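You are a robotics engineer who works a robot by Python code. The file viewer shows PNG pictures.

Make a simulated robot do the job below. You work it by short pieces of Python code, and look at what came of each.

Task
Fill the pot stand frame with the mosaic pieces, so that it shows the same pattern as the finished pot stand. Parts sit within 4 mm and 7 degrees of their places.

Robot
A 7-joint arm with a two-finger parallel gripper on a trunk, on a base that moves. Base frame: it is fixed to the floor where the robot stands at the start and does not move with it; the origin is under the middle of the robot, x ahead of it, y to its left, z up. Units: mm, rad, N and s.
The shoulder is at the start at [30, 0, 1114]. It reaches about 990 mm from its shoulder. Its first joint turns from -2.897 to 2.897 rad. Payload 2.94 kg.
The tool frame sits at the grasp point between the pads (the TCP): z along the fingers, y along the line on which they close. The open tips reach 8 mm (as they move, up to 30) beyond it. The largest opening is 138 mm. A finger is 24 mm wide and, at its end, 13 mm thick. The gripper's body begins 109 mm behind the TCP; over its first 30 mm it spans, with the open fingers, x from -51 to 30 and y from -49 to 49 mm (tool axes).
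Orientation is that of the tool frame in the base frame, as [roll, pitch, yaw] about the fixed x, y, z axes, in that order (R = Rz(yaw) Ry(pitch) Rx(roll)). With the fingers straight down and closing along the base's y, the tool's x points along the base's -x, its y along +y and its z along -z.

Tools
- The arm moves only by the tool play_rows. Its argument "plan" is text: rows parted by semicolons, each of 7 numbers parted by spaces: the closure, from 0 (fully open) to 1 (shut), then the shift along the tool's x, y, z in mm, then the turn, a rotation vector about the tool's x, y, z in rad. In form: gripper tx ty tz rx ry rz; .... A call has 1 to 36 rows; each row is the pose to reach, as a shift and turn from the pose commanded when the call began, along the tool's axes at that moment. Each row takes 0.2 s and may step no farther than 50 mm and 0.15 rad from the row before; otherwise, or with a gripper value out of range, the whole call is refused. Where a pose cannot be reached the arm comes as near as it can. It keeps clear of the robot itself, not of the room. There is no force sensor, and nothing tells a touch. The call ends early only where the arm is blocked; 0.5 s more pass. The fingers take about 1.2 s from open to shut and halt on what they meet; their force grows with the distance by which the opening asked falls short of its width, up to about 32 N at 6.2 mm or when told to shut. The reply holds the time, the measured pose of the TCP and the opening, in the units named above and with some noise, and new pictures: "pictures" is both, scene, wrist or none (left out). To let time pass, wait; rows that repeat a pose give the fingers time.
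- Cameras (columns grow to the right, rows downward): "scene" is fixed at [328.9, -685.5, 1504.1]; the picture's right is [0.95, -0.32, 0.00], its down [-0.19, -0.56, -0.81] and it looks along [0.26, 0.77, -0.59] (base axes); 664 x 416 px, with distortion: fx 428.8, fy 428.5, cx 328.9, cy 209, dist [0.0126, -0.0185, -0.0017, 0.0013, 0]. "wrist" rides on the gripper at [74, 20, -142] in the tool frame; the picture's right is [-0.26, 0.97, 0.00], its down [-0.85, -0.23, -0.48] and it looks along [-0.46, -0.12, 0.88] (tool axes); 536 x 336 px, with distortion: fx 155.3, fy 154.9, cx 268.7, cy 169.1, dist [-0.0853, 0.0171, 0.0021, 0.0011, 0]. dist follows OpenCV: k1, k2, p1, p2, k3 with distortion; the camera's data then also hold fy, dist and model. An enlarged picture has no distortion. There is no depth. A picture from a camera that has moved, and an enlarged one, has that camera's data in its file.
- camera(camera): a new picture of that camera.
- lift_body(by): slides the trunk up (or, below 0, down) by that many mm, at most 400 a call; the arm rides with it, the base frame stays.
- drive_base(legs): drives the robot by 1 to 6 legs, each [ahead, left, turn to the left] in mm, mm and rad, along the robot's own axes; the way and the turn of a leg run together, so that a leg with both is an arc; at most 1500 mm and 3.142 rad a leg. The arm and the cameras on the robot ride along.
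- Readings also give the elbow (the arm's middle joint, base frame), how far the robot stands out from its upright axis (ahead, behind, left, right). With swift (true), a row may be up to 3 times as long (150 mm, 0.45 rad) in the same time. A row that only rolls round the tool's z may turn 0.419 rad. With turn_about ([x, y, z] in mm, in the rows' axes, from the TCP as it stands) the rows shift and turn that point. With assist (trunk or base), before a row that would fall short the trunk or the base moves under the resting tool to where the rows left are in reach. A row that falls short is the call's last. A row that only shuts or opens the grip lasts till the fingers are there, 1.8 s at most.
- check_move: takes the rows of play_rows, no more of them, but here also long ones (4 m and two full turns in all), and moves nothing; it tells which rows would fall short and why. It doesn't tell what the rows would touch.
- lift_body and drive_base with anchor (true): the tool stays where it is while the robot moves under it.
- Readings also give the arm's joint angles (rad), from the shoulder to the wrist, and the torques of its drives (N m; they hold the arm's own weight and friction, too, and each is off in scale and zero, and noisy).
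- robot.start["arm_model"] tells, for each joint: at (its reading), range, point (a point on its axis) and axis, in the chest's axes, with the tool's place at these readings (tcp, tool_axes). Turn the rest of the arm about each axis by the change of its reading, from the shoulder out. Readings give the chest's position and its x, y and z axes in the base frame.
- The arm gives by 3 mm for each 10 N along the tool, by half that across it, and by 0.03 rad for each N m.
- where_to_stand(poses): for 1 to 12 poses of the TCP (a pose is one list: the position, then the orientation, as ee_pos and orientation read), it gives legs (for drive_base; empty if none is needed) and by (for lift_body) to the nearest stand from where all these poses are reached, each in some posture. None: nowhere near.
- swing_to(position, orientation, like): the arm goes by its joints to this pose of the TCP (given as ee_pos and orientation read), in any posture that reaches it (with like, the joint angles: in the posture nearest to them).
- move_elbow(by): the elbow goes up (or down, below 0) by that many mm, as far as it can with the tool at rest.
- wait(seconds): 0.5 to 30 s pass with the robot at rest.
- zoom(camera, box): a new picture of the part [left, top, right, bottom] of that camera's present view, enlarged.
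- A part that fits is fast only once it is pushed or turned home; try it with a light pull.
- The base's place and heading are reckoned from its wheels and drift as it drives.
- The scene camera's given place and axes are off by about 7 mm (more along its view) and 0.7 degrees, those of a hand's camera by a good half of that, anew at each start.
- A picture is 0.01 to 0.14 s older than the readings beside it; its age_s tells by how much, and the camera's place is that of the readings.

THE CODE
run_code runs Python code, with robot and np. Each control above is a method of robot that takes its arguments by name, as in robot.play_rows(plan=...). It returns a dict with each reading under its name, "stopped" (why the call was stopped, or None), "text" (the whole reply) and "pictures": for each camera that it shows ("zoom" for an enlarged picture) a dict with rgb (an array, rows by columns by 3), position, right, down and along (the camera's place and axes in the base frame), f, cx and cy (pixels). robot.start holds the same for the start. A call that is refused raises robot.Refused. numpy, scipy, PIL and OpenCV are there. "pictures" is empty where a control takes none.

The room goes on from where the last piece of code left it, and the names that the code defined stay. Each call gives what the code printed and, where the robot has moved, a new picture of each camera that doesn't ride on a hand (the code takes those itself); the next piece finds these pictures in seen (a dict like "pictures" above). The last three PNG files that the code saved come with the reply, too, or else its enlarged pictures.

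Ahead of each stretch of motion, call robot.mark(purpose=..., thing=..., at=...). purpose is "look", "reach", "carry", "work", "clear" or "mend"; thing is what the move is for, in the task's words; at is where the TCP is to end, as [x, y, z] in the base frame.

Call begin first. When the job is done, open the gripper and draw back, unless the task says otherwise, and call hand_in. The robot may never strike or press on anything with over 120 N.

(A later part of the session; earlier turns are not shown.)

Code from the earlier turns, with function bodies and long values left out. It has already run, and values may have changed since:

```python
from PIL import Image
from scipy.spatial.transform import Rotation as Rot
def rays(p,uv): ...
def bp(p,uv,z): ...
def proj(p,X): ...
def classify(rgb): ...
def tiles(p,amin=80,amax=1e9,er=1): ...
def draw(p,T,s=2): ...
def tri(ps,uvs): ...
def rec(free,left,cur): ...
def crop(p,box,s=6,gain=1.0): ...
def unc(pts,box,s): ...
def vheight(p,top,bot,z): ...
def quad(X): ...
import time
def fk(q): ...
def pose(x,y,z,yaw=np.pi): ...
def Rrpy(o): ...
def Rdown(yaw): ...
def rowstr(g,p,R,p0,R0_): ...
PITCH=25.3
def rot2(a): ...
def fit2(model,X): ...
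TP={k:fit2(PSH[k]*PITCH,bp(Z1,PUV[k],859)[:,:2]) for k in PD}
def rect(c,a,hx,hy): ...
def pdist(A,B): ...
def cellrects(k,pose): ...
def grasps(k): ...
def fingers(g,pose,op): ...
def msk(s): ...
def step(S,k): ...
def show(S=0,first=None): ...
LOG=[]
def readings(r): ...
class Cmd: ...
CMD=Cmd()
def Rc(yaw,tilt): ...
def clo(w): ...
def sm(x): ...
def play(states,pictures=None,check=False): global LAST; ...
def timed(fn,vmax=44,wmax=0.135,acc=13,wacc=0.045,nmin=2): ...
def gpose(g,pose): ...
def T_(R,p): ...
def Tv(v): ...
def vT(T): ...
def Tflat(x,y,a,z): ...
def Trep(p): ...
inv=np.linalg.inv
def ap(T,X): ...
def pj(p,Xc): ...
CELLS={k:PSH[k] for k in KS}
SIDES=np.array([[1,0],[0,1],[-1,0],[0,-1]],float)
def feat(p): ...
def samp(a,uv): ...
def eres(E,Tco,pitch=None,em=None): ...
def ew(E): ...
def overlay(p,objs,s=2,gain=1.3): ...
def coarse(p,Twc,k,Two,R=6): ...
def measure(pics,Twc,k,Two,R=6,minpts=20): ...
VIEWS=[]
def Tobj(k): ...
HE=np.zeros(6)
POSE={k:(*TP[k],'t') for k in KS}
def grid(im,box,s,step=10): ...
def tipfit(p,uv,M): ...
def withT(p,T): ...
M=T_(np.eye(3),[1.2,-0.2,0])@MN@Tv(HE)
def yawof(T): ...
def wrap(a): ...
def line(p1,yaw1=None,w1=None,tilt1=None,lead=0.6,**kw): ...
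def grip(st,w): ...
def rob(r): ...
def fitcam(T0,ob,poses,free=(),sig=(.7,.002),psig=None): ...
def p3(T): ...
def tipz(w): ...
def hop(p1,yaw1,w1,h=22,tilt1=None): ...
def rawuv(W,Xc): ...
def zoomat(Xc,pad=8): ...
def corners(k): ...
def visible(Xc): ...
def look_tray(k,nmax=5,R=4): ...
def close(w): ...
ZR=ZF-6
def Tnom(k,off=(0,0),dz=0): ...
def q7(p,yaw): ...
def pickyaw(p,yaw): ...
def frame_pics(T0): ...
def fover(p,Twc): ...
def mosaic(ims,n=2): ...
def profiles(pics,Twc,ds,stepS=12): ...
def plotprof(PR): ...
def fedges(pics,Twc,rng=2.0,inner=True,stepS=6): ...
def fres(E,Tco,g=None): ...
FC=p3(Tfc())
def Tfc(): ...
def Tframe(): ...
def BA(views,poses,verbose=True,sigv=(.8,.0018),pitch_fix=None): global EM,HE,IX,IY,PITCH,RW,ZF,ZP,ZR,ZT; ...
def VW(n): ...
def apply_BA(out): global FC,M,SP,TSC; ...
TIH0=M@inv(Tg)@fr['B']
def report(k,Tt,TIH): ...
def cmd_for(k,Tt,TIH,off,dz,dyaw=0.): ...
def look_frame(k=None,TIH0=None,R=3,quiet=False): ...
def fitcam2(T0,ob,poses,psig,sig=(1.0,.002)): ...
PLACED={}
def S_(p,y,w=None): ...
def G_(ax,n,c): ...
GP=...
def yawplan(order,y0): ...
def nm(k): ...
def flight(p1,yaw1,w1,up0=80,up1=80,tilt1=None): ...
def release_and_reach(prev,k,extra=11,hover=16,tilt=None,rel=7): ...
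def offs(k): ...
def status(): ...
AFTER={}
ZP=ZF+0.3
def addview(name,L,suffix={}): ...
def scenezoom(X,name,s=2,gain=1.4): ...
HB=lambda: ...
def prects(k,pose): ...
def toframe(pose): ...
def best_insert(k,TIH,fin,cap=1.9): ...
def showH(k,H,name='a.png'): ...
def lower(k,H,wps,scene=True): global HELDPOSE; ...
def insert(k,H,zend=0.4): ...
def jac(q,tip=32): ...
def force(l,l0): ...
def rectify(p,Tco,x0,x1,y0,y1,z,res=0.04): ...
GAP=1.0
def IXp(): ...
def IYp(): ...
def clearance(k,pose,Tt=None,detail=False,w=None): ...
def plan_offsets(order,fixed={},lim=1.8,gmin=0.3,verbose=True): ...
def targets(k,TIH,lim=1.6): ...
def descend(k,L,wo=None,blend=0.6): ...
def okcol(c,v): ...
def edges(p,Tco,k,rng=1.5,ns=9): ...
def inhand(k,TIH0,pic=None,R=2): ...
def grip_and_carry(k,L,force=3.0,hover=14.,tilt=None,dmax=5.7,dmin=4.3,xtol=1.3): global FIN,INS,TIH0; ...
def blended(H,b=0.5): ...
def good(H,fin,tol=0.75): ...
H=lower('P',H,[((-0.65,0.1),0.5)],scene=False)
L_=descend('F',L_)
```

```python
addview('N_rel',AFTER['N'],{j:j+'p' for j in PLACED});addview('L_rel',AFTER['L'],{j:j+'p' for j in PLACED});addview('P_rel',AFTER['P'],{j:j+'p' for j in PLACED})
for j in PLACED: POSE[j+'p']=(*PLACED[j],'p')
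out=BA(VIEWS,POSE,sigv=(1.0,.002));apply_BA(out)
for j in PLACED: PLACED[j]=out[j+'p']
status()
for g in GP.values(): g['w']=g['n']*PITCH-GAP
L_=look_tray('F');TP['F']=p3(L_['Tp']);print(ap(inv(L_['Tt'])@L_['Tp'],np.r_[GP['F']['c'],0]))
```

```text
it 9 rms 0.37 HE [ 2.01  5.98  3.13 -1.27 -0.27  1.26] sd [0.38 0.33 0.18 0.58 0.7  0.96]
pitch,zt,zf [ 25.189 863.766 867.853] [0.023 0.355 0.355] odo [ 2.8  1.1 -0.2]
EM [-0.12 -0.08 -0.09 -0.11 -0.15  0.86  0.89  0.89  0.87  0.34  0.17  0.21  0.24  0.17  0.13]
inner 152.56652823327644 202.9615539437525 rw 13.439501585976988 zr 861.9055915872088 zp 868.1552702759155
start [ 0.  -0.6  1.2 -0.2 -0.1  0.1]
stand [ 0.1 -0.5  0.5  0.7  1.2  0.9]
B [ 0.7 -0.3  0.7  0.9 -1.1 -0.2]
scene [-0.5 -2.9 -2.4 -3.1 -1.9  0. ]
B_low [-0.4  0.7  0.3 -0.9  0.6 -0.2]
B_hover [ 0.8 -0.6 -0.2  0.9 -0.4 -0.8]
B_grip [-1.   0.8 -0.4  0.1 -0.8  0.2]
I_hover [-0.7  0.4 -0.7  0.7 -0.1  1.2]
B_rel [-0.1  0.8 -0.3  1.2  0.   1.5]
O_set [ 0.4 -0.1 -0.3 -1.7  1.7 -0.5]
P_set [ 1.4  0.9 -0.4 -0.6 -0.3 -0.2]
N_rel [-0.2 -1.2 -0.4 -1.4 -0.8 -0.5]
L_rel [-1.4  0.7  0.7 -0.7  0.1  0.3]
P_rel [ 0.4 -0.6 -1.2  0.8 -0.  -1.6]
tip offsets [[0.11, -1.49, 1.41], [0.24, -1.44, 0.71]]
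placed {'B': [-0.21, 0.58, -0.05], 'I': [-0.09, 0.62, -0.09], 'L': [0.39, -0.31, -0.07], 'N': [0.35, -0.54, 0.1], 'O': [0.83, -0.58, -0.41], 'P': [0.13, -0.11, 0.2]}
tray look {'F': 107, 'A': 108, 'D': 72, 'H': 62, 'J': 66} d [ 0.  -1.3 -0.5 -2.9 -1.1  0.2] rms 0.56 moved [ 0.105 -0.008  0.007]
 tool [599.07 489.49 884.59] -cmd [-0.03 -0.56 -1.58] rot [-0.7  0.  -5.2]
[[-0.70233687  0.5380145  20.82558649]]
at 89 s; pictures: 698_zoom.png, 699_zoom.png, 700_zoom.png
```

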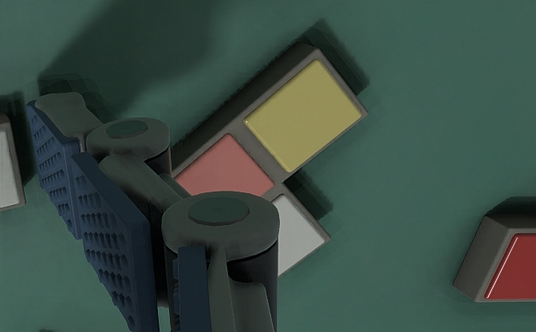

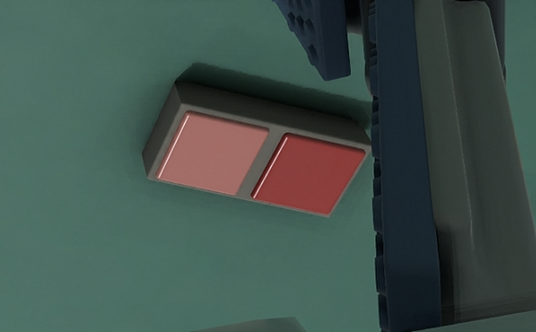

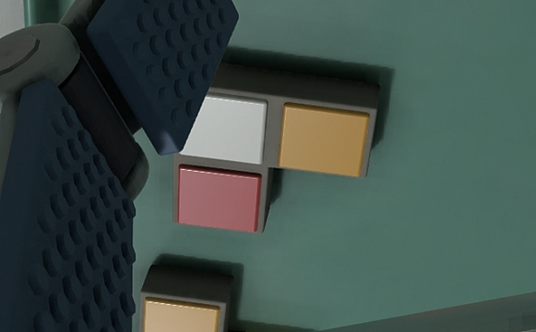

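```python
def offs2(p): return np.array([0.6,-0.9,-0.6+(-p[1]-130)*0.008])
OFFS2=offs2([450,-275])
H=grip_and_carry('F',L_)
if H: H=lower('F',blended(H),[((1.7,-2.0),12.3),((1.7,-2.0),9),((1.5,-1.3),6.6),((1.3,-0.8),5.6)],scene=True)
```

```text
[1 rows] t=89.7 cmd=[599.1 490.  886.2] err=[-0.3 -1.1  0. ] rot(mrad)=[ 1. -1. -5.] w=75.2/71.6 q=[-0.229, 0.665, 0.351, 1.721, -0.297, 0.806, 1.948] chest=[115.1, 248.9, 1113.6]
tray look {'F': 108, 'A': 108, 'D': 91, 'H': 54, 'J': 70} d [ 0.  -1.4 -0.5 -2.6 -0.9  0.3] rms 0.53 moved [-0.526 -0.113 -0.001]
 tool [599.13 489.39 884.73] -cmd [ 0.03 -0.66 -1.44] rot [-0.3 -0.5 -5.2]
gripped: centre [-0.55 -0.03 20.96] depth 4.48 width 75.2
x {'Q': 1.55, 'R': 1.46, 'M': 0.97, 'C': 0.97, 'D': 1.34, 'J': 1.34, 'H': 1.33, 'A': 1.38, 'G': 1.38}
y {'F': 0.87, 'C': 1.8, 'E': 1.22, 'K': 1.78, 'A': 1.12, 'G': 1.8}
final [-0.75 -0.  ] {'-x': 0.1, '-y': 0.85, 'P': 0.76} insert [ 1.9  -0.05] {'-x': 2.75, '-y': 0.8, 'P': 0.82, 'fP': 3.23}
[26 rows] t=95.3 cmd=[ 449.9 -275.   902.6] err=[-1.1  0.4 -1.1] rot(mrad)=[-0. -3.  0.] w=75.2/71.6 q=[1.438, 0.942, 0.688, 1.3, -0.607, 1.107, -2.164] chest=[116.6, 248.5, 1115.3]
frame look {'#': 40, 'S': 1175, 'I': 51, 'L': 43, 'N': 53, 'O': 54, 'P': 58} d [-0.8  0.3  0.9  0.8 -0.6  0.3] rms 0.35 moved {'I': [-0.14, -0.35, 0.34], 'L': [-0.03, -0.38, -0.97], 'N': [-0.14, -0.29, 0.3], 'O': [-0.17, -0.53, -1.66]}
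 tool [ 449.26 -273.2   899.83] -cmd [-0.66  1.83 -2.73] rot [ 0.6 -1.8 -0.3]
in hand 103 change [ 0.2   0.26  0.23 -7.02 -0.7   2.99] rms 0.67 yaw -8.8
piece vs place [ 0.24  2.3  11.24] rot mrad [ 7.4 -1.4  2.7]
[4 rows] t=96.3 cmd=[ 450.1 -276.8  895.6] err=[ 0.1 -0.3 -0.9] rot(mrad)=[-2. -2.  3.] w=75.2/71.6 q=[1.433, 0.958, 0.682, 1.285, -0.611, 1.103, -2.168] chest=[116.5, 248.4, 1115.2]
frame look {'#': 56, 'S': 1124, 'L': 31, 'N': 50, 'O': 42, 'P': 108} d [ 0.  -1.3  0.5  1.   2.1  1.4] rms 0.51 moved {'N': [-0.19, -0.28, -0.09], 'O': [-0.24, -0.42, -2.32], 'P': [-0.19, 0.5, -2.56]}
 tool [ 449.75 -276.89  893.92] -cmd [-0.31 -0.04 -1.65] rot [ 0.6 -1.9  1.3]
in hand 102 change [ 0.17  0.21  0.12 -7.25 -0.07  2.86] rms 0.69 yaw -8.7
piece vs place [ 1.09 -1.28  5.22] rot mrad [ 7.6 -2.1  1.5]
asked [ 1.3 -0.8] 5.6 got [ 1.09 -1.28  4.92] gaps {'-x': 1.92, '-y': -0.48, 'P': 2.1} torque [-0.04, -19.61, 5.0, -5.84]
at 96 s; pictures: scene, a.png, b.png
```

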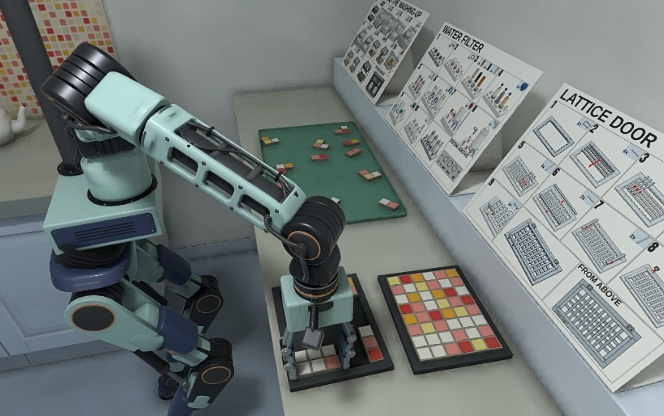

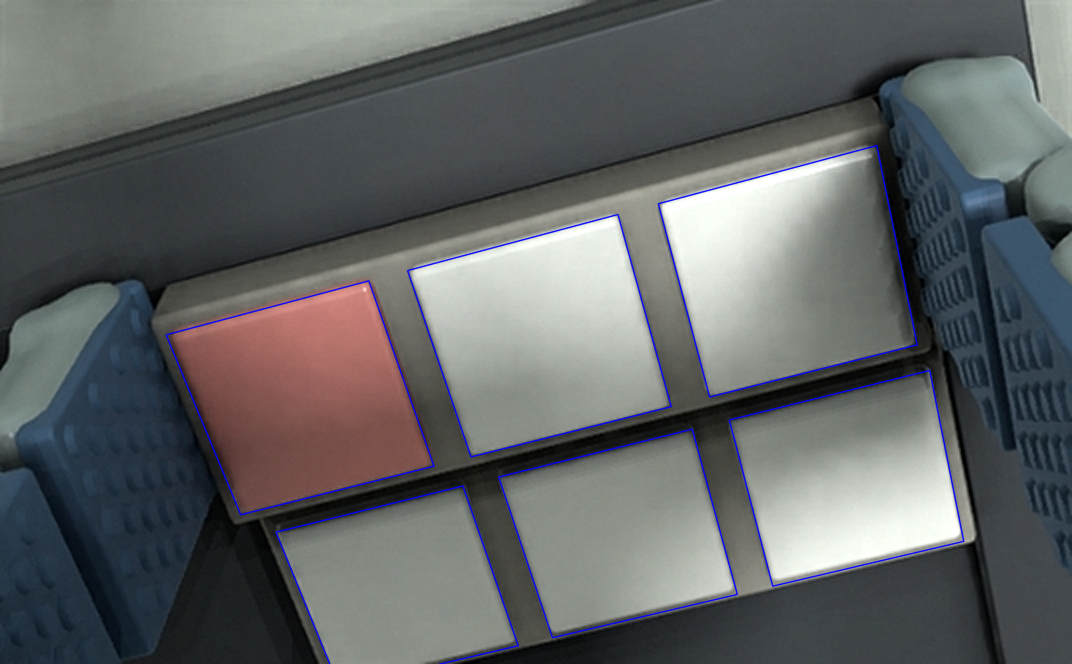

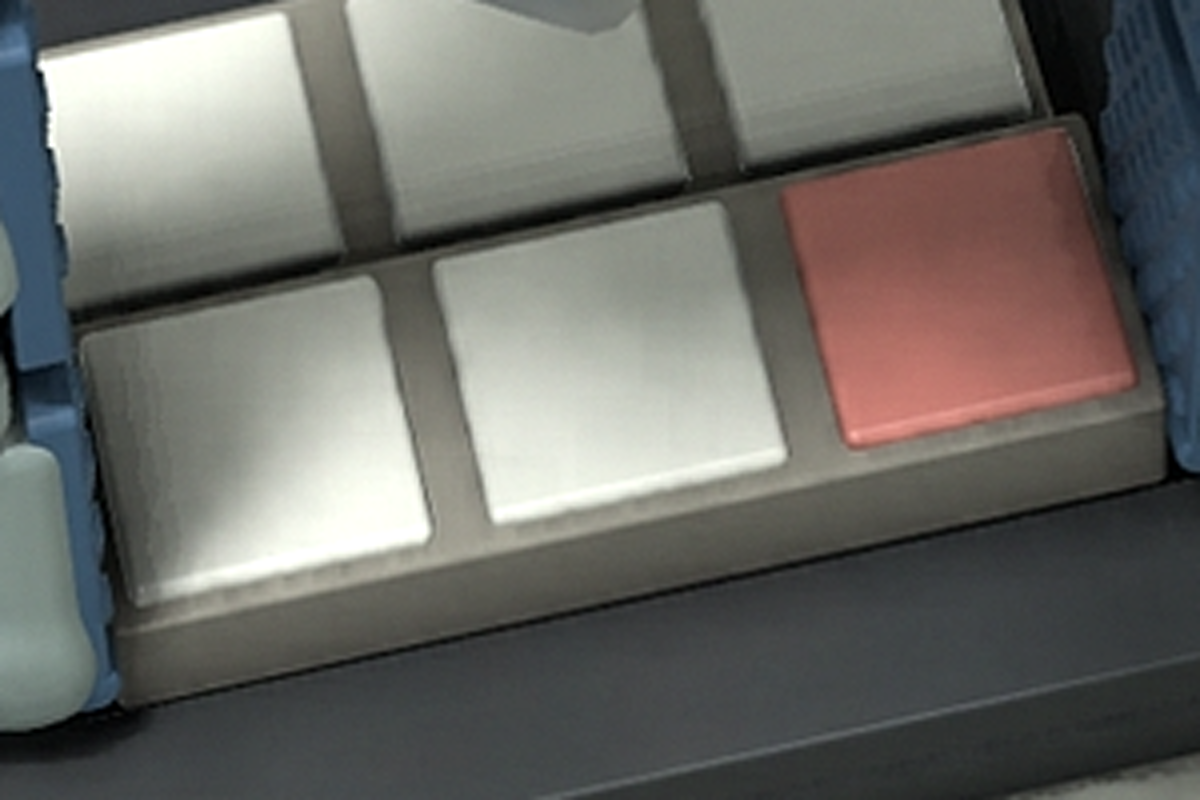

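```python
H=lower('F',H,[((1.0,0.25),4.9),((0.8,0.25),3.3),((0.2,0.1),1.6),((-0.4,-0.1),0.7)],scene=True)
```

```text
[4 rows] t=97.5 cmd=[ 448.7 -275.5  891.4] err=[ 0.5 -1.3  2.3] rot(mrad)=[-0. -3.  4.] w=75.2/71.6 q=[1.433, 0.96, 0.679, 1.293, -0.613, 1.094, -2.164] chest=[116.5, 248.5, 1115.3]
frame look {'#': 49, 'S': 1133, 'N': 52, 'O': 38, 'P': 103} d [-0.2 -0.7 -0.1  1.4  1.9  1.9] rms 0.44 moved {'N': [-0.2, -0.3, 0.49], 'O': [-0.23, -0.45, -1.46]}
 tool [ 449.26 -275.72  890.67] -cmd [ 0.59 -0.17 -0.68] rot [ 0.4 -2.   3. ]
in hand 104 change [ 0.18  0.23  0.16 -6.55 -0.28  2.91] rms 0.65 yaw -8.7
piece vs place [ 0.49 -0.18  2.01] rot mrad [ 6.7 -2.1  1.7]
asked [-0.4 -0.1] 0.7 got [ 0.49 -0.18  1.71] gaps {'-x': 1.32, '-y': 0.61, 'P': 1.0, 'fP': 3.09} torque [-0.32, -19.07, 5.09, -6.21]
at 98 s; pictures: scene, a.png, b.png
```

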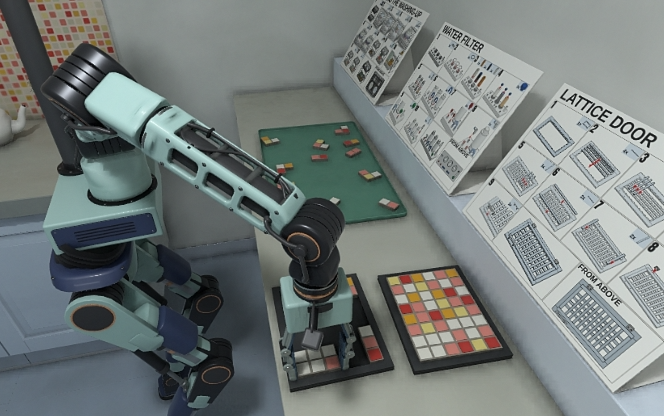

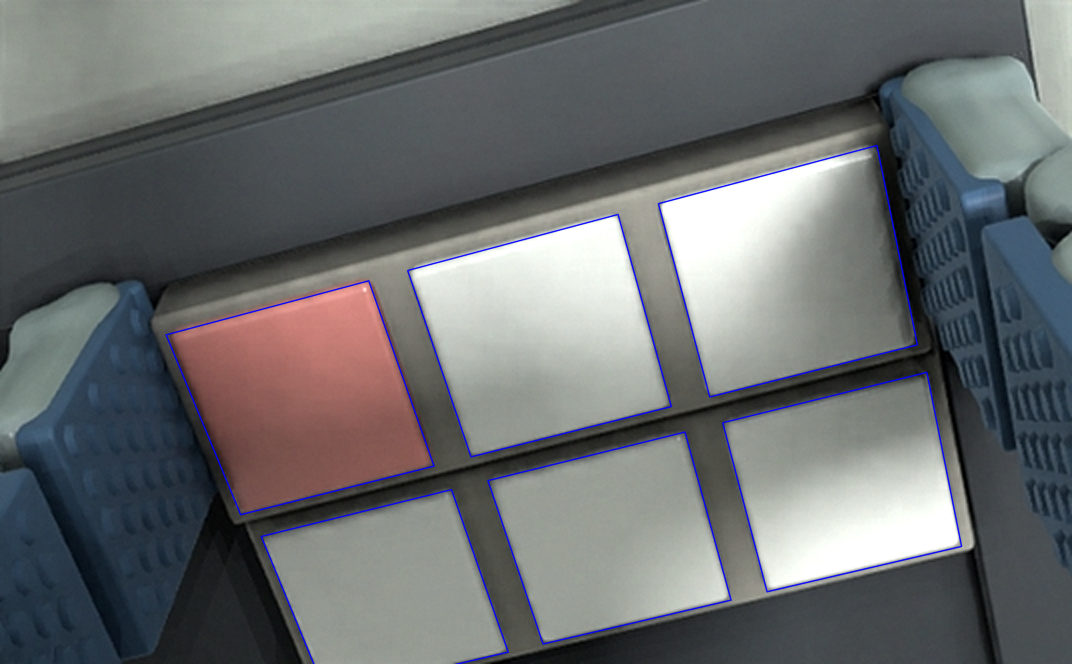

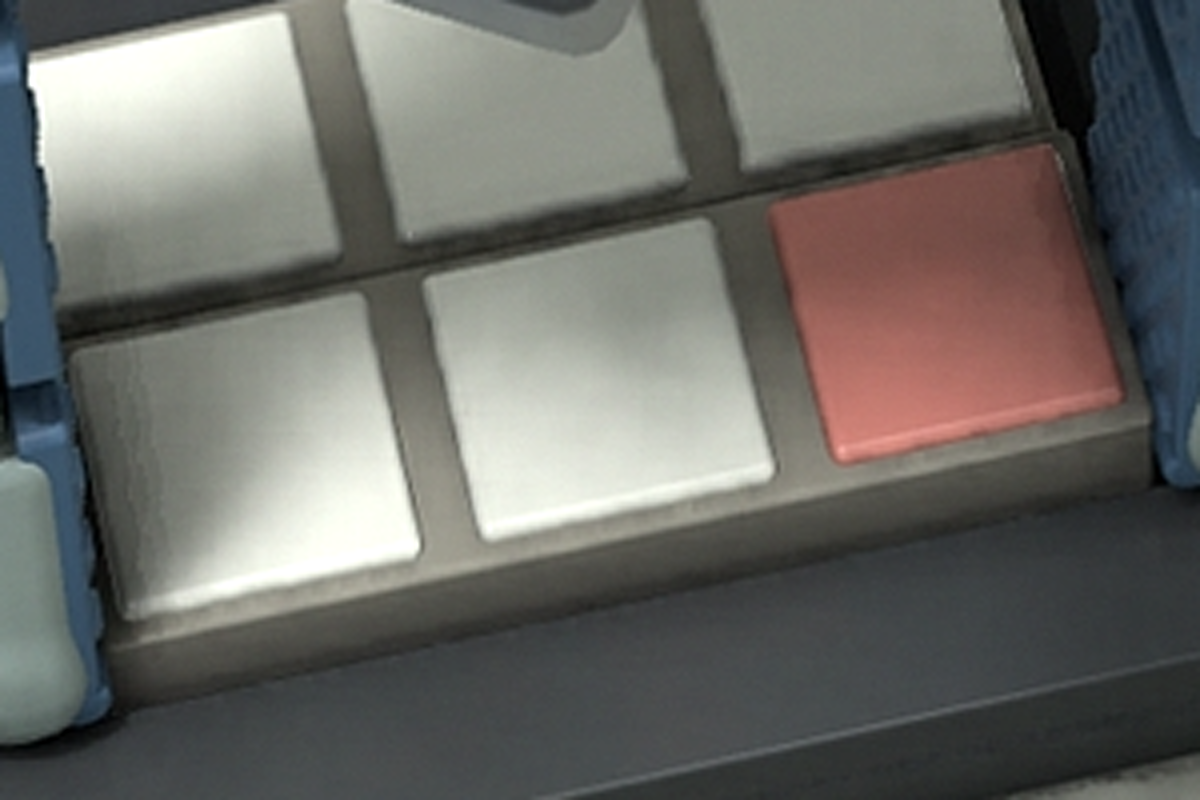

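```python
H=lower('F',H,[((-0.65,-0.3),0.4)],scene=False)
if good(H,np.array([-0.5,-0.3]),0.7):
    L_=release_and_reach('F','Q')
    L_=descend('Q',L_)
```

```text
[1 rows] t=97.9 cmd=[ 447.5 -275.6  890. ] err=[ 1.1  0.2 -0. ] rot(mrad)=[-2. -5. -1.] w=75.2/71.6 q=[1.435, 0.958, 0.677, 1.302, -0.613, 1.087, -2.159] chest=[116.6, 248.4, 1115.2]
frame look {'#': 33, 'S': 1146, 'N': 51, 'O': 36, 'P': 104} d [-1.1  0.2  0.5 -0.8  4.3 -2. ] rms 0.4 moved {'N': [-0.61, -0.27, 7.49], 'O': [-0.32, -0.71, 0.92]}
 tool [ 448.14 -275.17  888.98] -cmd [ 0.62  0.39 -1.06] rot [ 1.4 -1.8  1.9]
in hand 102 change [ 0.16  0.21  0.08 -6.2   0.06  2.83] rms 0.59 yaw -8.6
piece vs place [-0.65  0.31  0.25] rot mrad [ 7.4 -2.1 -1.2]
asked [-0.65 -0.3 ] 0.4 got [-0.65  0.31 -0.06] gaps {'-x': 0.19, '-y': 1.12, 'P': 0.4, 'fP': 2.55} torque [0.6, -19.31, 4.65, -5.82]
[1 rows] t=98.7 cmd=[ 447.5 -275.6  890. ] err=[ 0.7 -0.1 -0. ] rot(mrad)=[ 1.  2. -3.] w=81.2/81.6 q=[1.429, 0.962, 0.674, 1.292, -0.613, 1.098, -2.157] chest=[116.5, 248.5, 1115.3]
released F shift [ 0.03 -0.7  -6.77]
placed {'B': [-0.21, 0.58, -0.05], 'I': [-0.09, 0.62, -0.09], 'L': [0.39, -0.31, -0.07], 'N': [0.35, -0.54, 0.1], 'O': [0.83, -0.58, -0.41], 'P': [0.13, -0.11, 0.2], 'F': [-0.56, -0.21, -0.46]}
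[23 rows] t=103.6 cmd=[626.7 180.  908.2] err=[1.2 1.1 1.2] rot(mrad)=[ 1.  2. -1.] w=60.5/60.4 q=[0.38, 0.565, 0.309, 1.815, -0.229, 0.799, 0.948] chest=[116.5, 248.5, 1115.5]
tray look {'Q': 107, 'M': 91} d [ 0.   0.6  1.1 -0.3 -1.8  0.5] rms 0.54 moved [-0.083  0.323  0.003]
 tool [627.75 180.36 906.34] -cmd [ 1.02  0.32 -1.91] rot [ 1.7  0.9 -4.8]
grip centre in tool [[-0.5  -0.82 42.57]]
[4 rows] t=104.8 cmd=[626.6 179.9 888.3] err=[ 0.9 -0.7 -0.5] rot(mrad)=[ 2.  1. -1.] w=60.5/60.4 q=[0.374, 0.6, 0.297, 1.824, -0.243, 0.752, 0.946] chest=[116.6, 248.5, 1115.5]
tray look {'Q': 107, 'M': 90} d [-0.3  0.4  0.3  0.6 -1.6 -0.2] rms 0.59 moved [ 0.2   -0.051 -0.   ]
 tool [628.04 178.98 886.52] -cmd [ 1.47 -0.92 -1.77] rot [ 1.8  0.  -2.4]
grip centre in tool [ 0.65 -0.08 22.76] depth 5.07
at 105 s; pictures: scene, a.png, b.png
```

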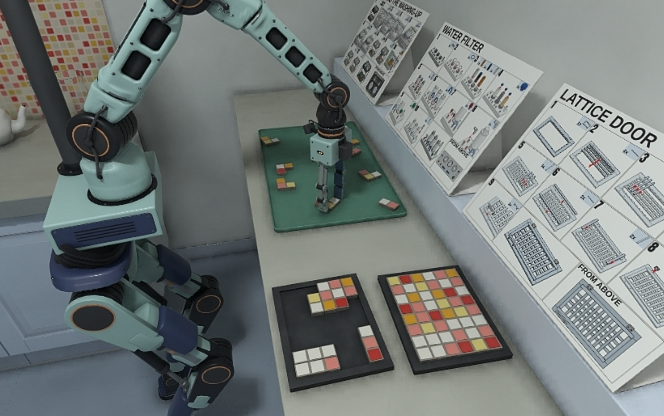

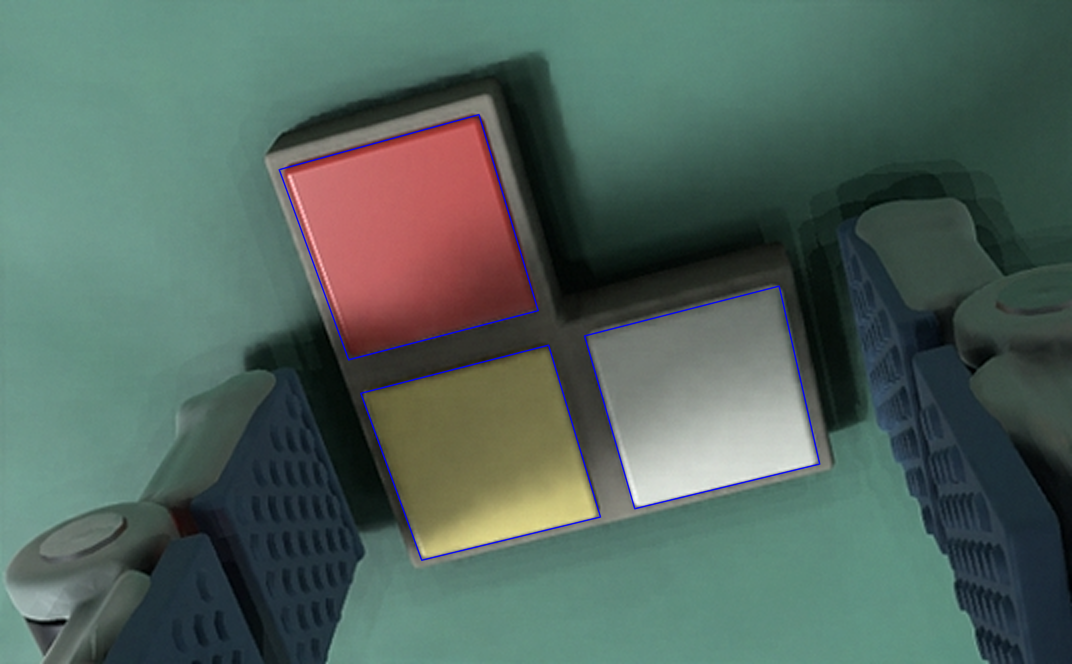

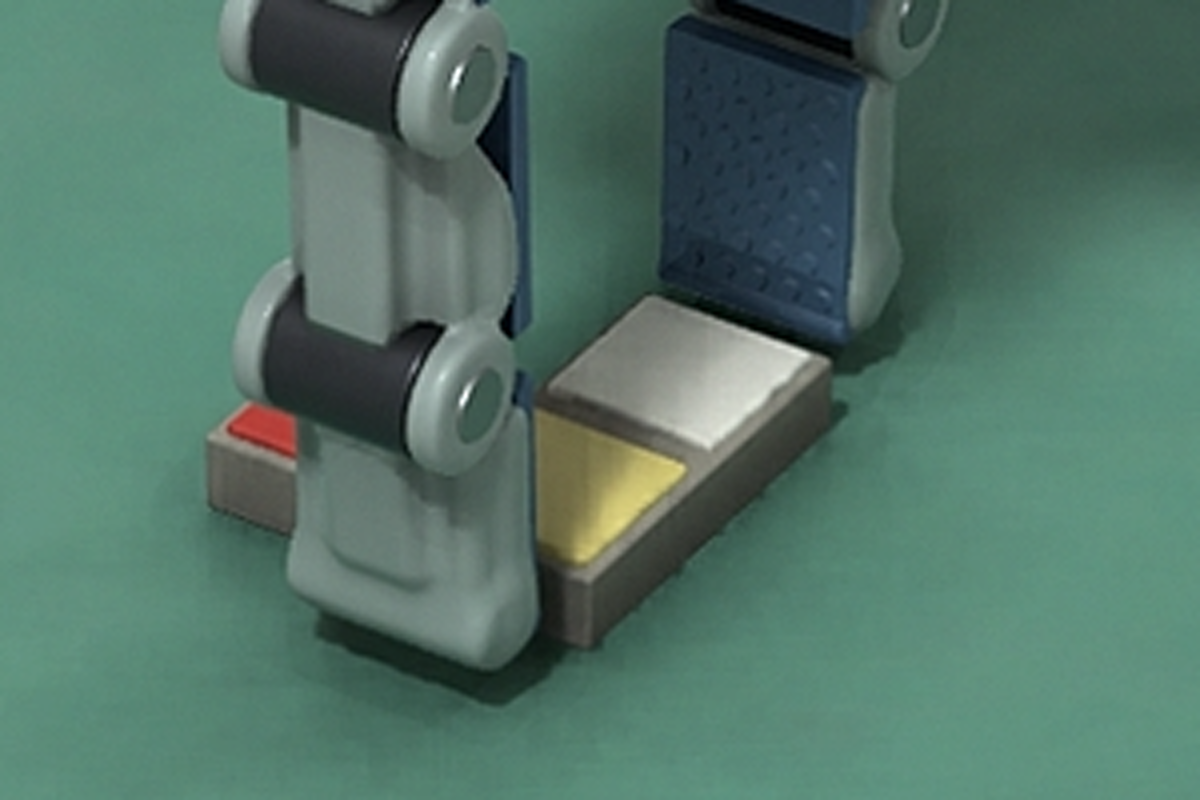

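```python
_lf,_lt=look_frame,look_tray
def look_frame(*a,**k): time.sleep(0.8);return _lf(*a,**k)
def look_tray(*a,**k): time.sleep(0.8);return _lt(*a,**k)
OFFS2=np.array([1.0,-0.6,0.0])
H=grip_and_carry('Q',L_,hover=14.5)
```

```text
[1 rows] t=105.6 cmd=[626.6 179.9 888.3] err=[ 0.8 -0.6 -0.4] rot(mrad)=[ 2.  1. -1.] w=49.6/46.4 q=[0.374, 0.6, 0.297, 1.824, -0.243, 0.754, 0.946] chest=[116.5, 248.5, 1115.5]
tray look {'Q': 104, 'M': 90} d [-0.2  0.3  0.5  0.6 -1.7 -0.1] rms 0.64 moved [0.106 0.112 0.006]
 tool [628.09 179.04 886.46] -cmd [ 1.52 -0.86 -1.83] rot [ 1.9  0.6 -2.5]
gripped: centre [ 0.72  0.14 22.7 ] depth 5.13 width 49.6
x {'Q': 1.46, 'R': 1.46, 'M': 0.97, 'C': 0.97, 'D': 1.34, 'J': 1.34, 'H': 1.33, 'A': 1.38, 'G': 1.38}
y {'C': 1.8, 'E': 1.22, 'K': 1.78, 'A': 1.12, 'G': 1.8}
final [ 1.05 -0.32] {'-y': 0.53, 'N': 0.28, 'P': 1.89, 'F': 2.52} insert [0.35 2.27] {'-y': 3.12, 'N': 0.98, 'fN': 2.17, 'P': 1.19, 'F': 1.81}
[17 rows] t=109.4 cmd=[ 523.1 -264.   905.4] err=[-0.8  0.5  0.4] rot(mrad)=[-3. -1. -4.] w=49.6/46.4 q=[1.136, 0.955, 0.389, 1.112, -0.351, 1.134, -0.658] chest=[116.8, 248.1, 1114.2]
frame look {'#': 81, 'S': 833, 'B': 72, 'I': 108, 'L': 106, 'N': 59, 'O': 72, 'P': 83, 'F': 108} d [ 1.1 -0.   0.7  1.   0.6  0.6] rms 0.35 moved {'P': [-0.26, 0.43, -32.69], 'F': [-0.11, 0.3, -1.94]}
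 tool [ 523.62 -264.27  904.21] -cmd [ 0.53 -0.28 -1.15] rot [-1.7 -0.2 -3.6]
in hand 99 change [-0.02 -0.   -0.08  0.08 -1.96 -1.78] rms 0.57 yaw -1.4
piece vs place [-0.13  2.51 13.57] rot mrad [-2.4 -4.1 -5.4]
at 109 s; pictures: scene, a.png
```

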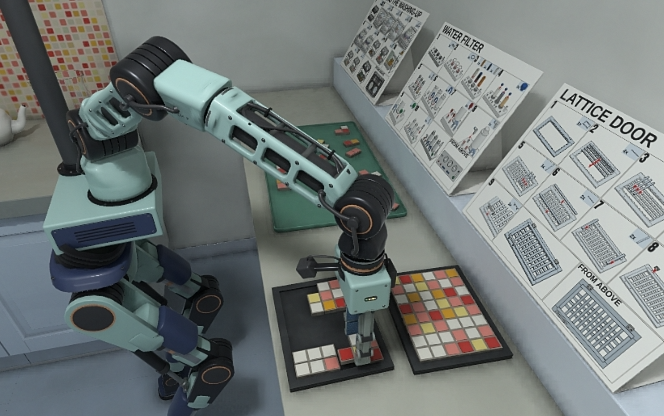

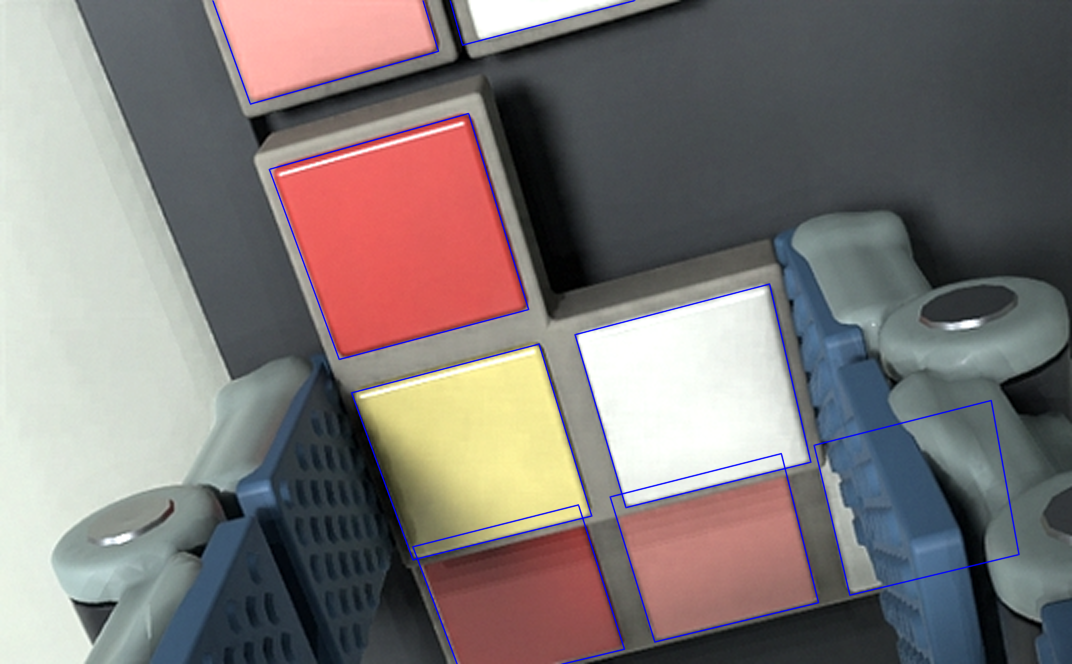

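```python
p=H['PP']['P']
Image.fromarray(np.vstack([overlay(p,[('P',inv(H['T'])@H['fr']['P'])],2,1.0),overlay(p,[('P',inv(H['T'])@Tflat(*PLACED['P'],ZP))],2,1.0)])).save('a.png')
```

```text
at 109 s; pictures: a.png
```

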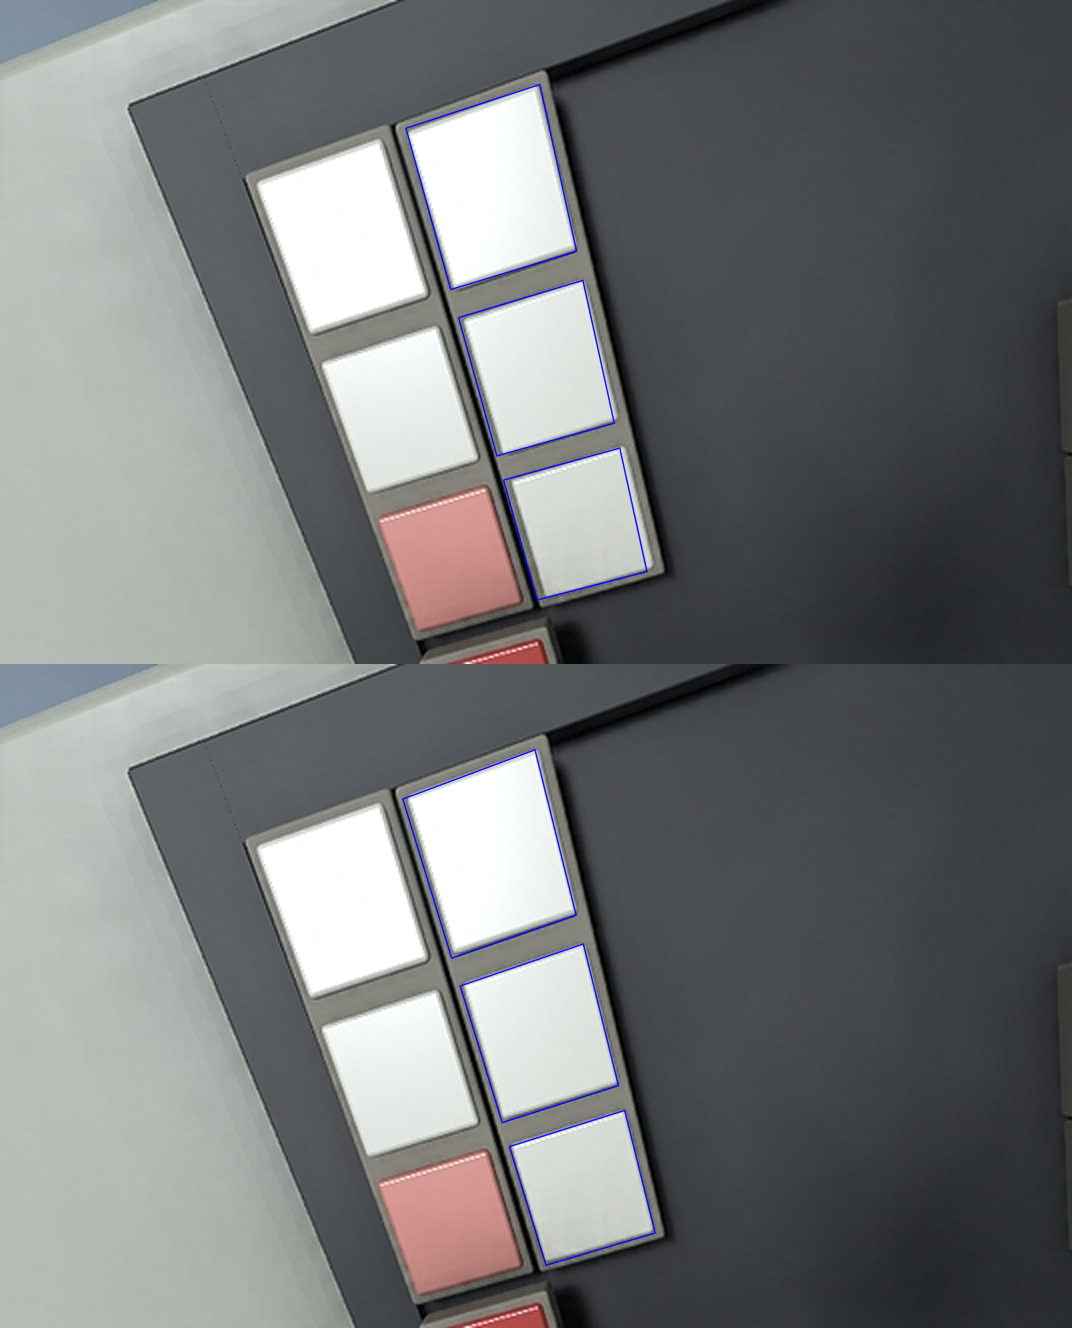

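```python
_edges=edges
def edges(p,Tco,k,rng=1.5,ns=9):
    E=_edges(p,Tco,k,rng,ns)
    w=np.nonzero(E[:,6]==4)[0]
    if len(w):
        Toc=inv(Tco);d=np.c_[E[w,:2],np.ones(len(w))]@Toc[:3,:3].T;o=Toc[:3,3];X=o[:2]-d[:,:2]*(o[2]/d[:,2])[:,None];n=SIDES[E[w,4].astype(int)]
        F=feat(p)['W'];f=lambda s:samp(F,pj(p,ap(Tco,np.c_[X-n*s,np.zeros(len(w))])))
        ok=(np.minimum(f(0.7),f(1.1))>0.78*np.maximum(f(2.2),f(3.0)))
        keep=np.ones(len(E),bool);keep[w[~ok]]=False;E=E[keep]
    return E
def _lf(k=None,TIH0=None,R=3,quiet=False):
    W=robot.camera(camera='wrist')['pictures']['wrist'];T0=Trep(W)@Tv(HE);ob={};poses={'S':Tobj('S'),'#':Tflat(*FC,ZR)}
    FP_=frame_pics(T0);SPs=[]
    for blk in([(0,0),(1,2)],[(0,3),(1,5)],[(0,5),(2,7)],[(3,0),(5,3)],[(3,4),(5,7)]):
        (i0,j0),(i1,j1)=blk;X=np.array([[i*PITCH,j*PITCH,0] for i in(i0-.5,i1+.5) for j in(j0-.5,j1+.5)]);Xc=ap(inv(T0)@poses['S'],X)
        if visible(Xc): SPs.append(zoomat(Xc,3))
    PP={}
    for j in PLACED:
        poses[j]=Tflat(*PLACED[j],ZP);Xc=ap(inv(T0)@poses[j],corners(j))
        if visible(Xc): PP[j]=zoomat(Xc)
    def unocc(E,T):
        if k is None or not len(E): return E
        Toc=inv(TIH0)@M;d=np.c_[E[:,:2],np.ones(len(E))]@Toc[:3,:3].T;o=Toc[:3,3];m=np.zeros(len(E),bool)
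        hz=(T@inv(M)@TIH0)[2,3]-ZP
        for z in(0,-min(max(hz,0),10)):
            X=o[:2]+d[:,:2]*((z-o[2])/d[:,2])[:,None]
            for c in CELLS[k]: m|=(np.abs(X-c*PITCH).max(1)<PITCH/2+0.6)
        return E[~m]
    T=T0
    for it in range(3):
        ob={'#':fedges(FP_,T,2.5 if it==0 else 0.8)}
        E=measure(SPs,T,'S',poses['S'],R if it==0 else 0,30)
        if len(E): ob['S']=E[::2]
        for j,p in PP.items():
            E=unocc(measure([p],T,j,poses[j],R if it==0 else 0),T)
            if len(E)>10: ob[j]=E
        if it==0: T,_,d,rms=fitcam2(T0,ob,poses,{});continue
        base={j:(Tflat(*PLACED[j],ZP) if j in PLACED else Tflat(*FC,ZR) if j=='#' else Tobj('S')) for j in ob}
        T,fr,d,rms=fitcam2(T0,ob,base,{j:(0.1 if j=='#' else 0.25) for j in ob if j!='S'});poses.update(fr)
    mv={j:(ap(fr[j],np.r_[CELLS[j].mean(0)*PITCH,0])[0,:2]-ap(base[j],np.r_[CELLS[j].mean(0)*PITCH,0])[0,:2] if j!='#' else p3(fr[j])[:2]-FC[:2]) for j in fr}
    mv={j:np.r_[v,wrap(yawof(fr[j])-yawof(base[j]))*1e3] for j,v in mv.items()}
    Tt=T@inv(M);LOG[-1]['vis']=Tt
    if not quiet:
        print('frame look',{j:len(E) for j,E in ob.items()},'d',(d*[1,1,1,1e3,1e3,1e3]).round(1),'rms',round(rms,2),'moved',{j:v.round(2).tolist() for j,v in mv.items() if np.abs(v*[1,1,.03]).max()>0.25})
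        print(' tool',Tt[:3,3].round(2),'-cmd',(Tt[:3,3]-CMD.p).round(2),'rot',(Rot.from_matrix(Tt[:3,:3]@Rc(CMD.yaw,CMD.tilt).T).as_rotvec()*1e3).round(1))
    o=dict(T=T,Tt=Tt,ob=ob,W=W,fr=fr,PP=PP,FP=FP_,mv=mv)
    if k:
        o['TIH'],o['pic']=inhand(k,TIH0);o['d'],o['rv']=report(k,Tt,o['TIH'])
    return o
def adopt(H,js):
    for j in js:
        if j in H['fr']: PLACED[j]=p3(H['fr'][j])
H=look_frame('Q',TIH0);print({j:v.round(2).tolist() for j,v in H['mv'].items()})
adopt(H,'F');status()
print(clearance('Q',p3(Tnom('Q',(0.0,1.0))),detail=True))
```

```text
frame look {'#': 82, 'S': 422, 'B': 72, 'I': 108, 'L': 105, 'N': 54, 'O': 72, 'P': 108, 'F': 108} d [1.  0.1 0.7 1.2 0.8 0.3] rms 0.32 moved {'F': [-0.05, 0.27, -1.45]}
 tool [ 523.67 -264.32  904.22] -cmd [ 0.58 -0.33 -1.14] rot [-1.7  0.  -3.3]
in hand 98 change [-0.02 -0.01 -0.08 -0.14 -2.01 -1.97] rms 0.56 yaw -1.2
piece vs place [-0.08  2.46 13.59] rot mrad [-2.6 -4.  -5.2]
{'#': [-0.08, 0.01, -0.19], 'B': [-0.04, -0.1, -0.94], 'I': [-0.05, -0.07, -0.69], 'L': [0.01, -0.05, -1.08], 'N': [0.02, -0.04, 0.58], 'O': [-0.05, -0.01, -0.14], 'P': [-0.22, 0.24, -6.5], 'F': [-0.05, 0.27, -1.45]}
placed {'B': [-0.21, 0.58, -0.05], 'I': [-0.09, 0.62, -0.09], 'L': [0.39, -0.31, -0.07], 'N': [0.35, -0.54, 0.1], 'O': [0.83, -0.58, -0.41], 'P': [0.13, -0.11, 0.2], 'F': [-0.63, 0.05, -0.54]}
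{'-y': 1.85, 'N': 1.33, 'P': 0.83, 'F': 1.52}
at 109 s; pictures: 850_zoom.png, 851_zoom.png, 852_zoom.png
```

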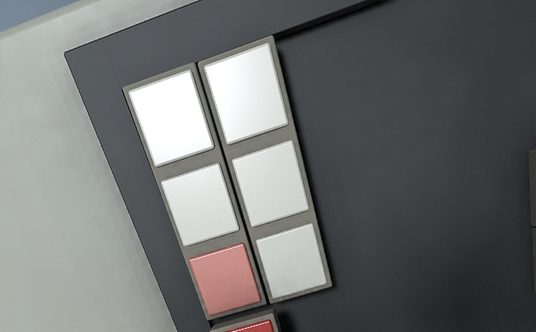

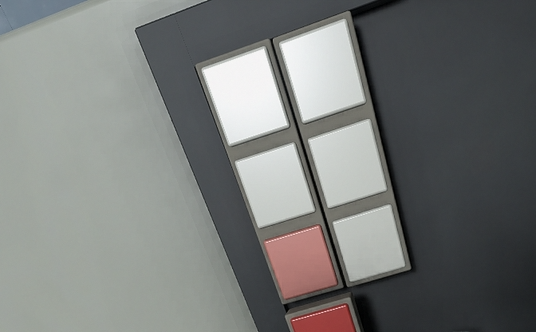

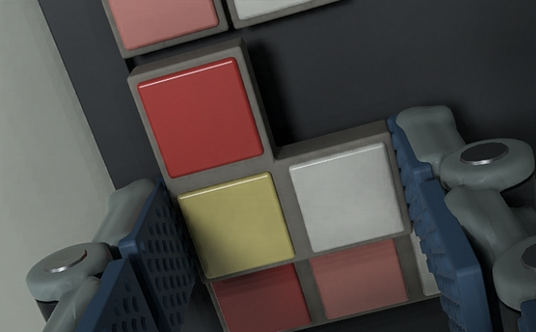

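```python
adopt(H,'P')
H=lower('Q',H,[((-0.1,1.2),12.3),((-0.1,0.3),11.4)],scene=False)
```

```text
[2 rows] t=110.0 cmd=[ 522.9 -266.1  903.5] err=[ 1.  -0.4  2.1] rot(mrad)=[-2. -2.  1.] w=49.6/46.4 q=[1.136, 0.963, 0.391, 1.1, -0.353, 1.138, -0.668] chest=[116.9, 248.1, 1114.1]
frame look {'#': 68, 'S': 397, 'B': 72, 'I': 108, 'L': 107, 'N': 53, 'O': 72, 'P': 108, 'F': 108} d [ 0.4 -0.6  0.   0.3 -0.5  1.1] rms 0.3 moved {}
 tool [ 523.97 -266.21  902.71] -cmd [ 1.11 -0.11 -0.76] rot [-0.2 -0.1  0.5]
in hand 99 change [-0.03 -0.01 -0.07 -0.09 -1.94 -1.9 ] rms 0.56 yaw -1.3
piece vs place [ 0.42  0.58 12.08] rot mrad [-1.  -3.8  3.9]
asked [-0.1  0.3] 11.4 got [ 0.42  0.58 11.78] gaps {'-y': 1.32, 'N': 0.92, 'fN': 2.32, 'P': 1.56, 'F': 1.93} torque [-0.31, -20.43, 2.82, -7.31]
at 110 s; pictures: scene, a.png
```

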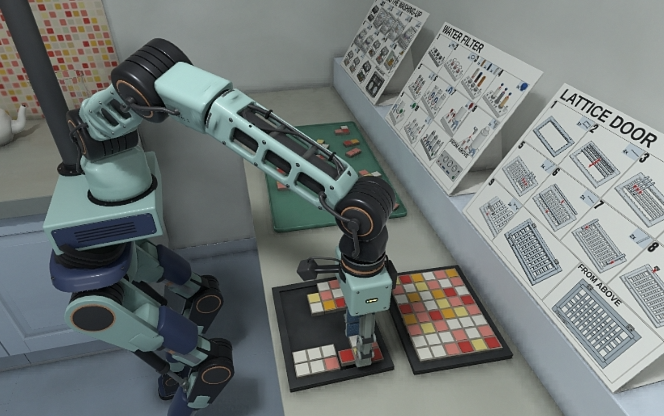

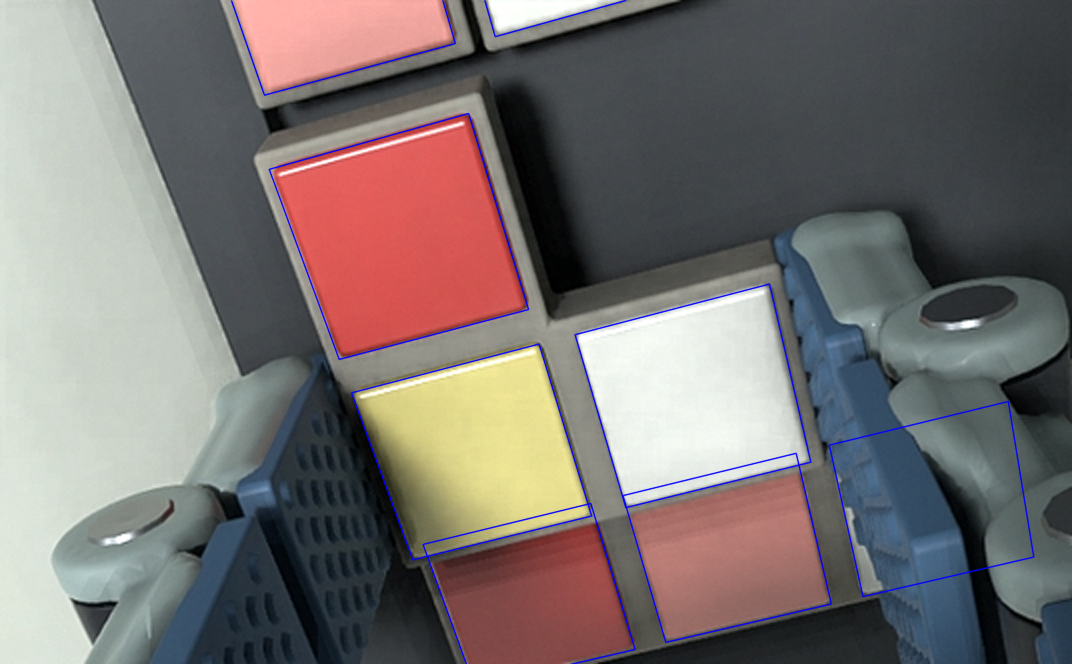

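```python
H=lower('Q',H,[((0.1,0.6),10.2),((0.1,0.6),7.5),((0.15,0.7),4.5),((0.3,0.5),2.3),((0.5,0.2),1.3)],scene=False)
```

```text
[5 rows] t=111.2 cmd=[ 522.9 -266.5  893. ] err=[ 0.3 -0.1  1.2] rot(mrad)=[-2. -1. -2.] w=49.6/46.4 q=[1.134, 0.977, 0.384, 1.101, -0.353, 1.122, -0.661] chest=[116.8, 248.1, 1114.1]
frame look {'#': 63, 'S': 313, 'B': 72, 'I': 108, 'L': 107, 'N': 67, 'O': 72, 'P': 108, 'F': 108} d [ 0.6 -0.2 -1.2  1.1 -1.7 -0.9] rms 0.34 moved {}
 tool [ 523.46 -267.28  892.4 ] -cmd [ 0.55 -0.77 -0.59] rot [-0.6 -0.1 -4.2]
in hand 99 change [-0.01 -0.01 -0.11  0.14 -1.22 -1.75] rms 0.55 yaw -1.4
piece vs place [-0.01 -0.49  1.73] rot mrad [-1.2 -3.2 -4.6]
asked [0.5 0.2] 1.3 got [-0.01 -0.49  1.43] gaps {'-y': 0.27, 'N': 1.21, 'fN': 2.44, 'P': 1.35, 'F': 1.53} torque [0.49, -20.54, 3.06, -7.13]
at 111 s; pictures: scene, a.png
```

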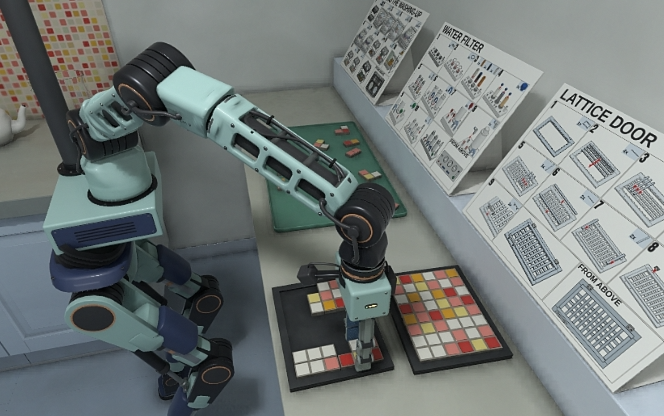

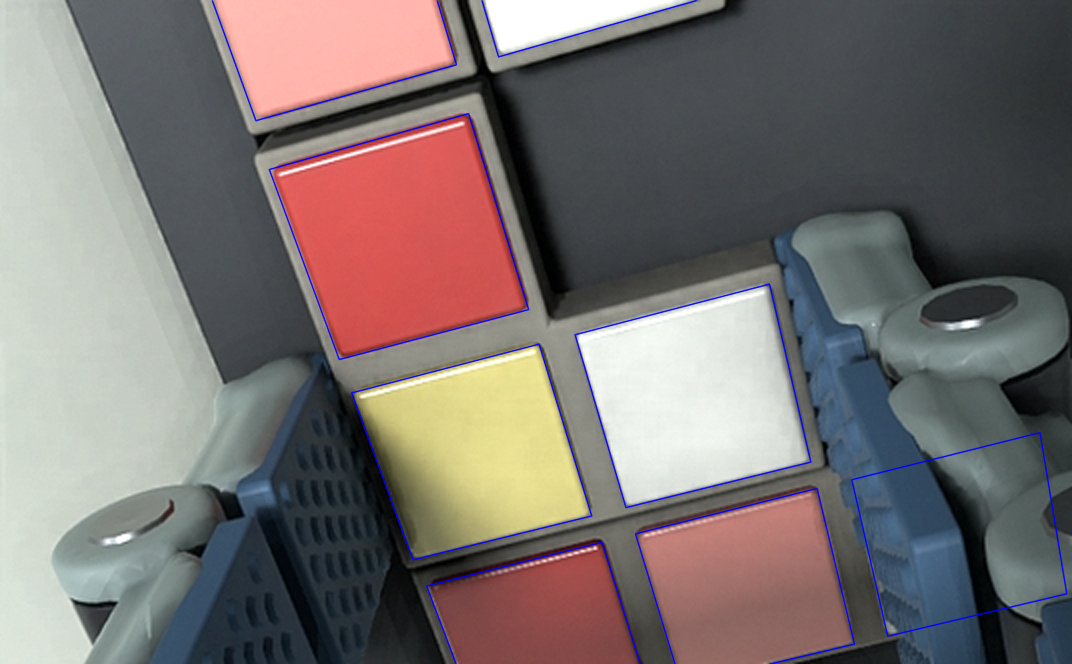

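```python
H=lower('Q',H,[((1.1,-0.45),0.5)],scene=False)
if good(H,np.array([1.0,-0.45]),0.6):
    OFFS=np.array([1.0,-0.8,-1.4])
    L_=release_and_reach('Q','R',extra=12)
    L_=descend('R',L_)
```

```text
[1 rows] t=111.7 cmd=[ 524.  -266.5  892.1] err=[0.6 0.  1.4] rot(mrad)=[-3. -1.  2.] w=49.6/46.4 q=[1.134, 0.977, 0.384, 1.105, -0.354, 1.119, -0.668] chest=[116.8, 248.2, 1114.1]
frame look {'#': 62, 'S': 296, 'B': 72, 'I': 108, 'L': 106, 'N': 74, 'O': 72, 'P': 108, 'F': 108} d [ 0.1 -1.2  0.   1.  -1.5  1.3] rms 0.34 moved {}
 tool [ 523.73 -266.24  891.39] -cmd [-0.27  0.31 -0.67] rot [-0.6  0.2  0. ]
in hand 97 change [-0.02 -0.01 -0.11  0.04 -0.96 -1.71] rms 0.54 yaw -1.5
piece vs place [0.19 0.52 0.72] rot mrad [-1.3 -2.7  4.2]
asked [ 1.1  -0.45] 0.5 got [0.19 0.52 0.42] gaps {'-y': 1.24, 'N': 1.14, 'fN': 2.55, 'P': 1.33, 'F': 1.7} torque [0.26, -20.48, 3.12, -6.93]
at 112 s; pictures: scene, a.png
```

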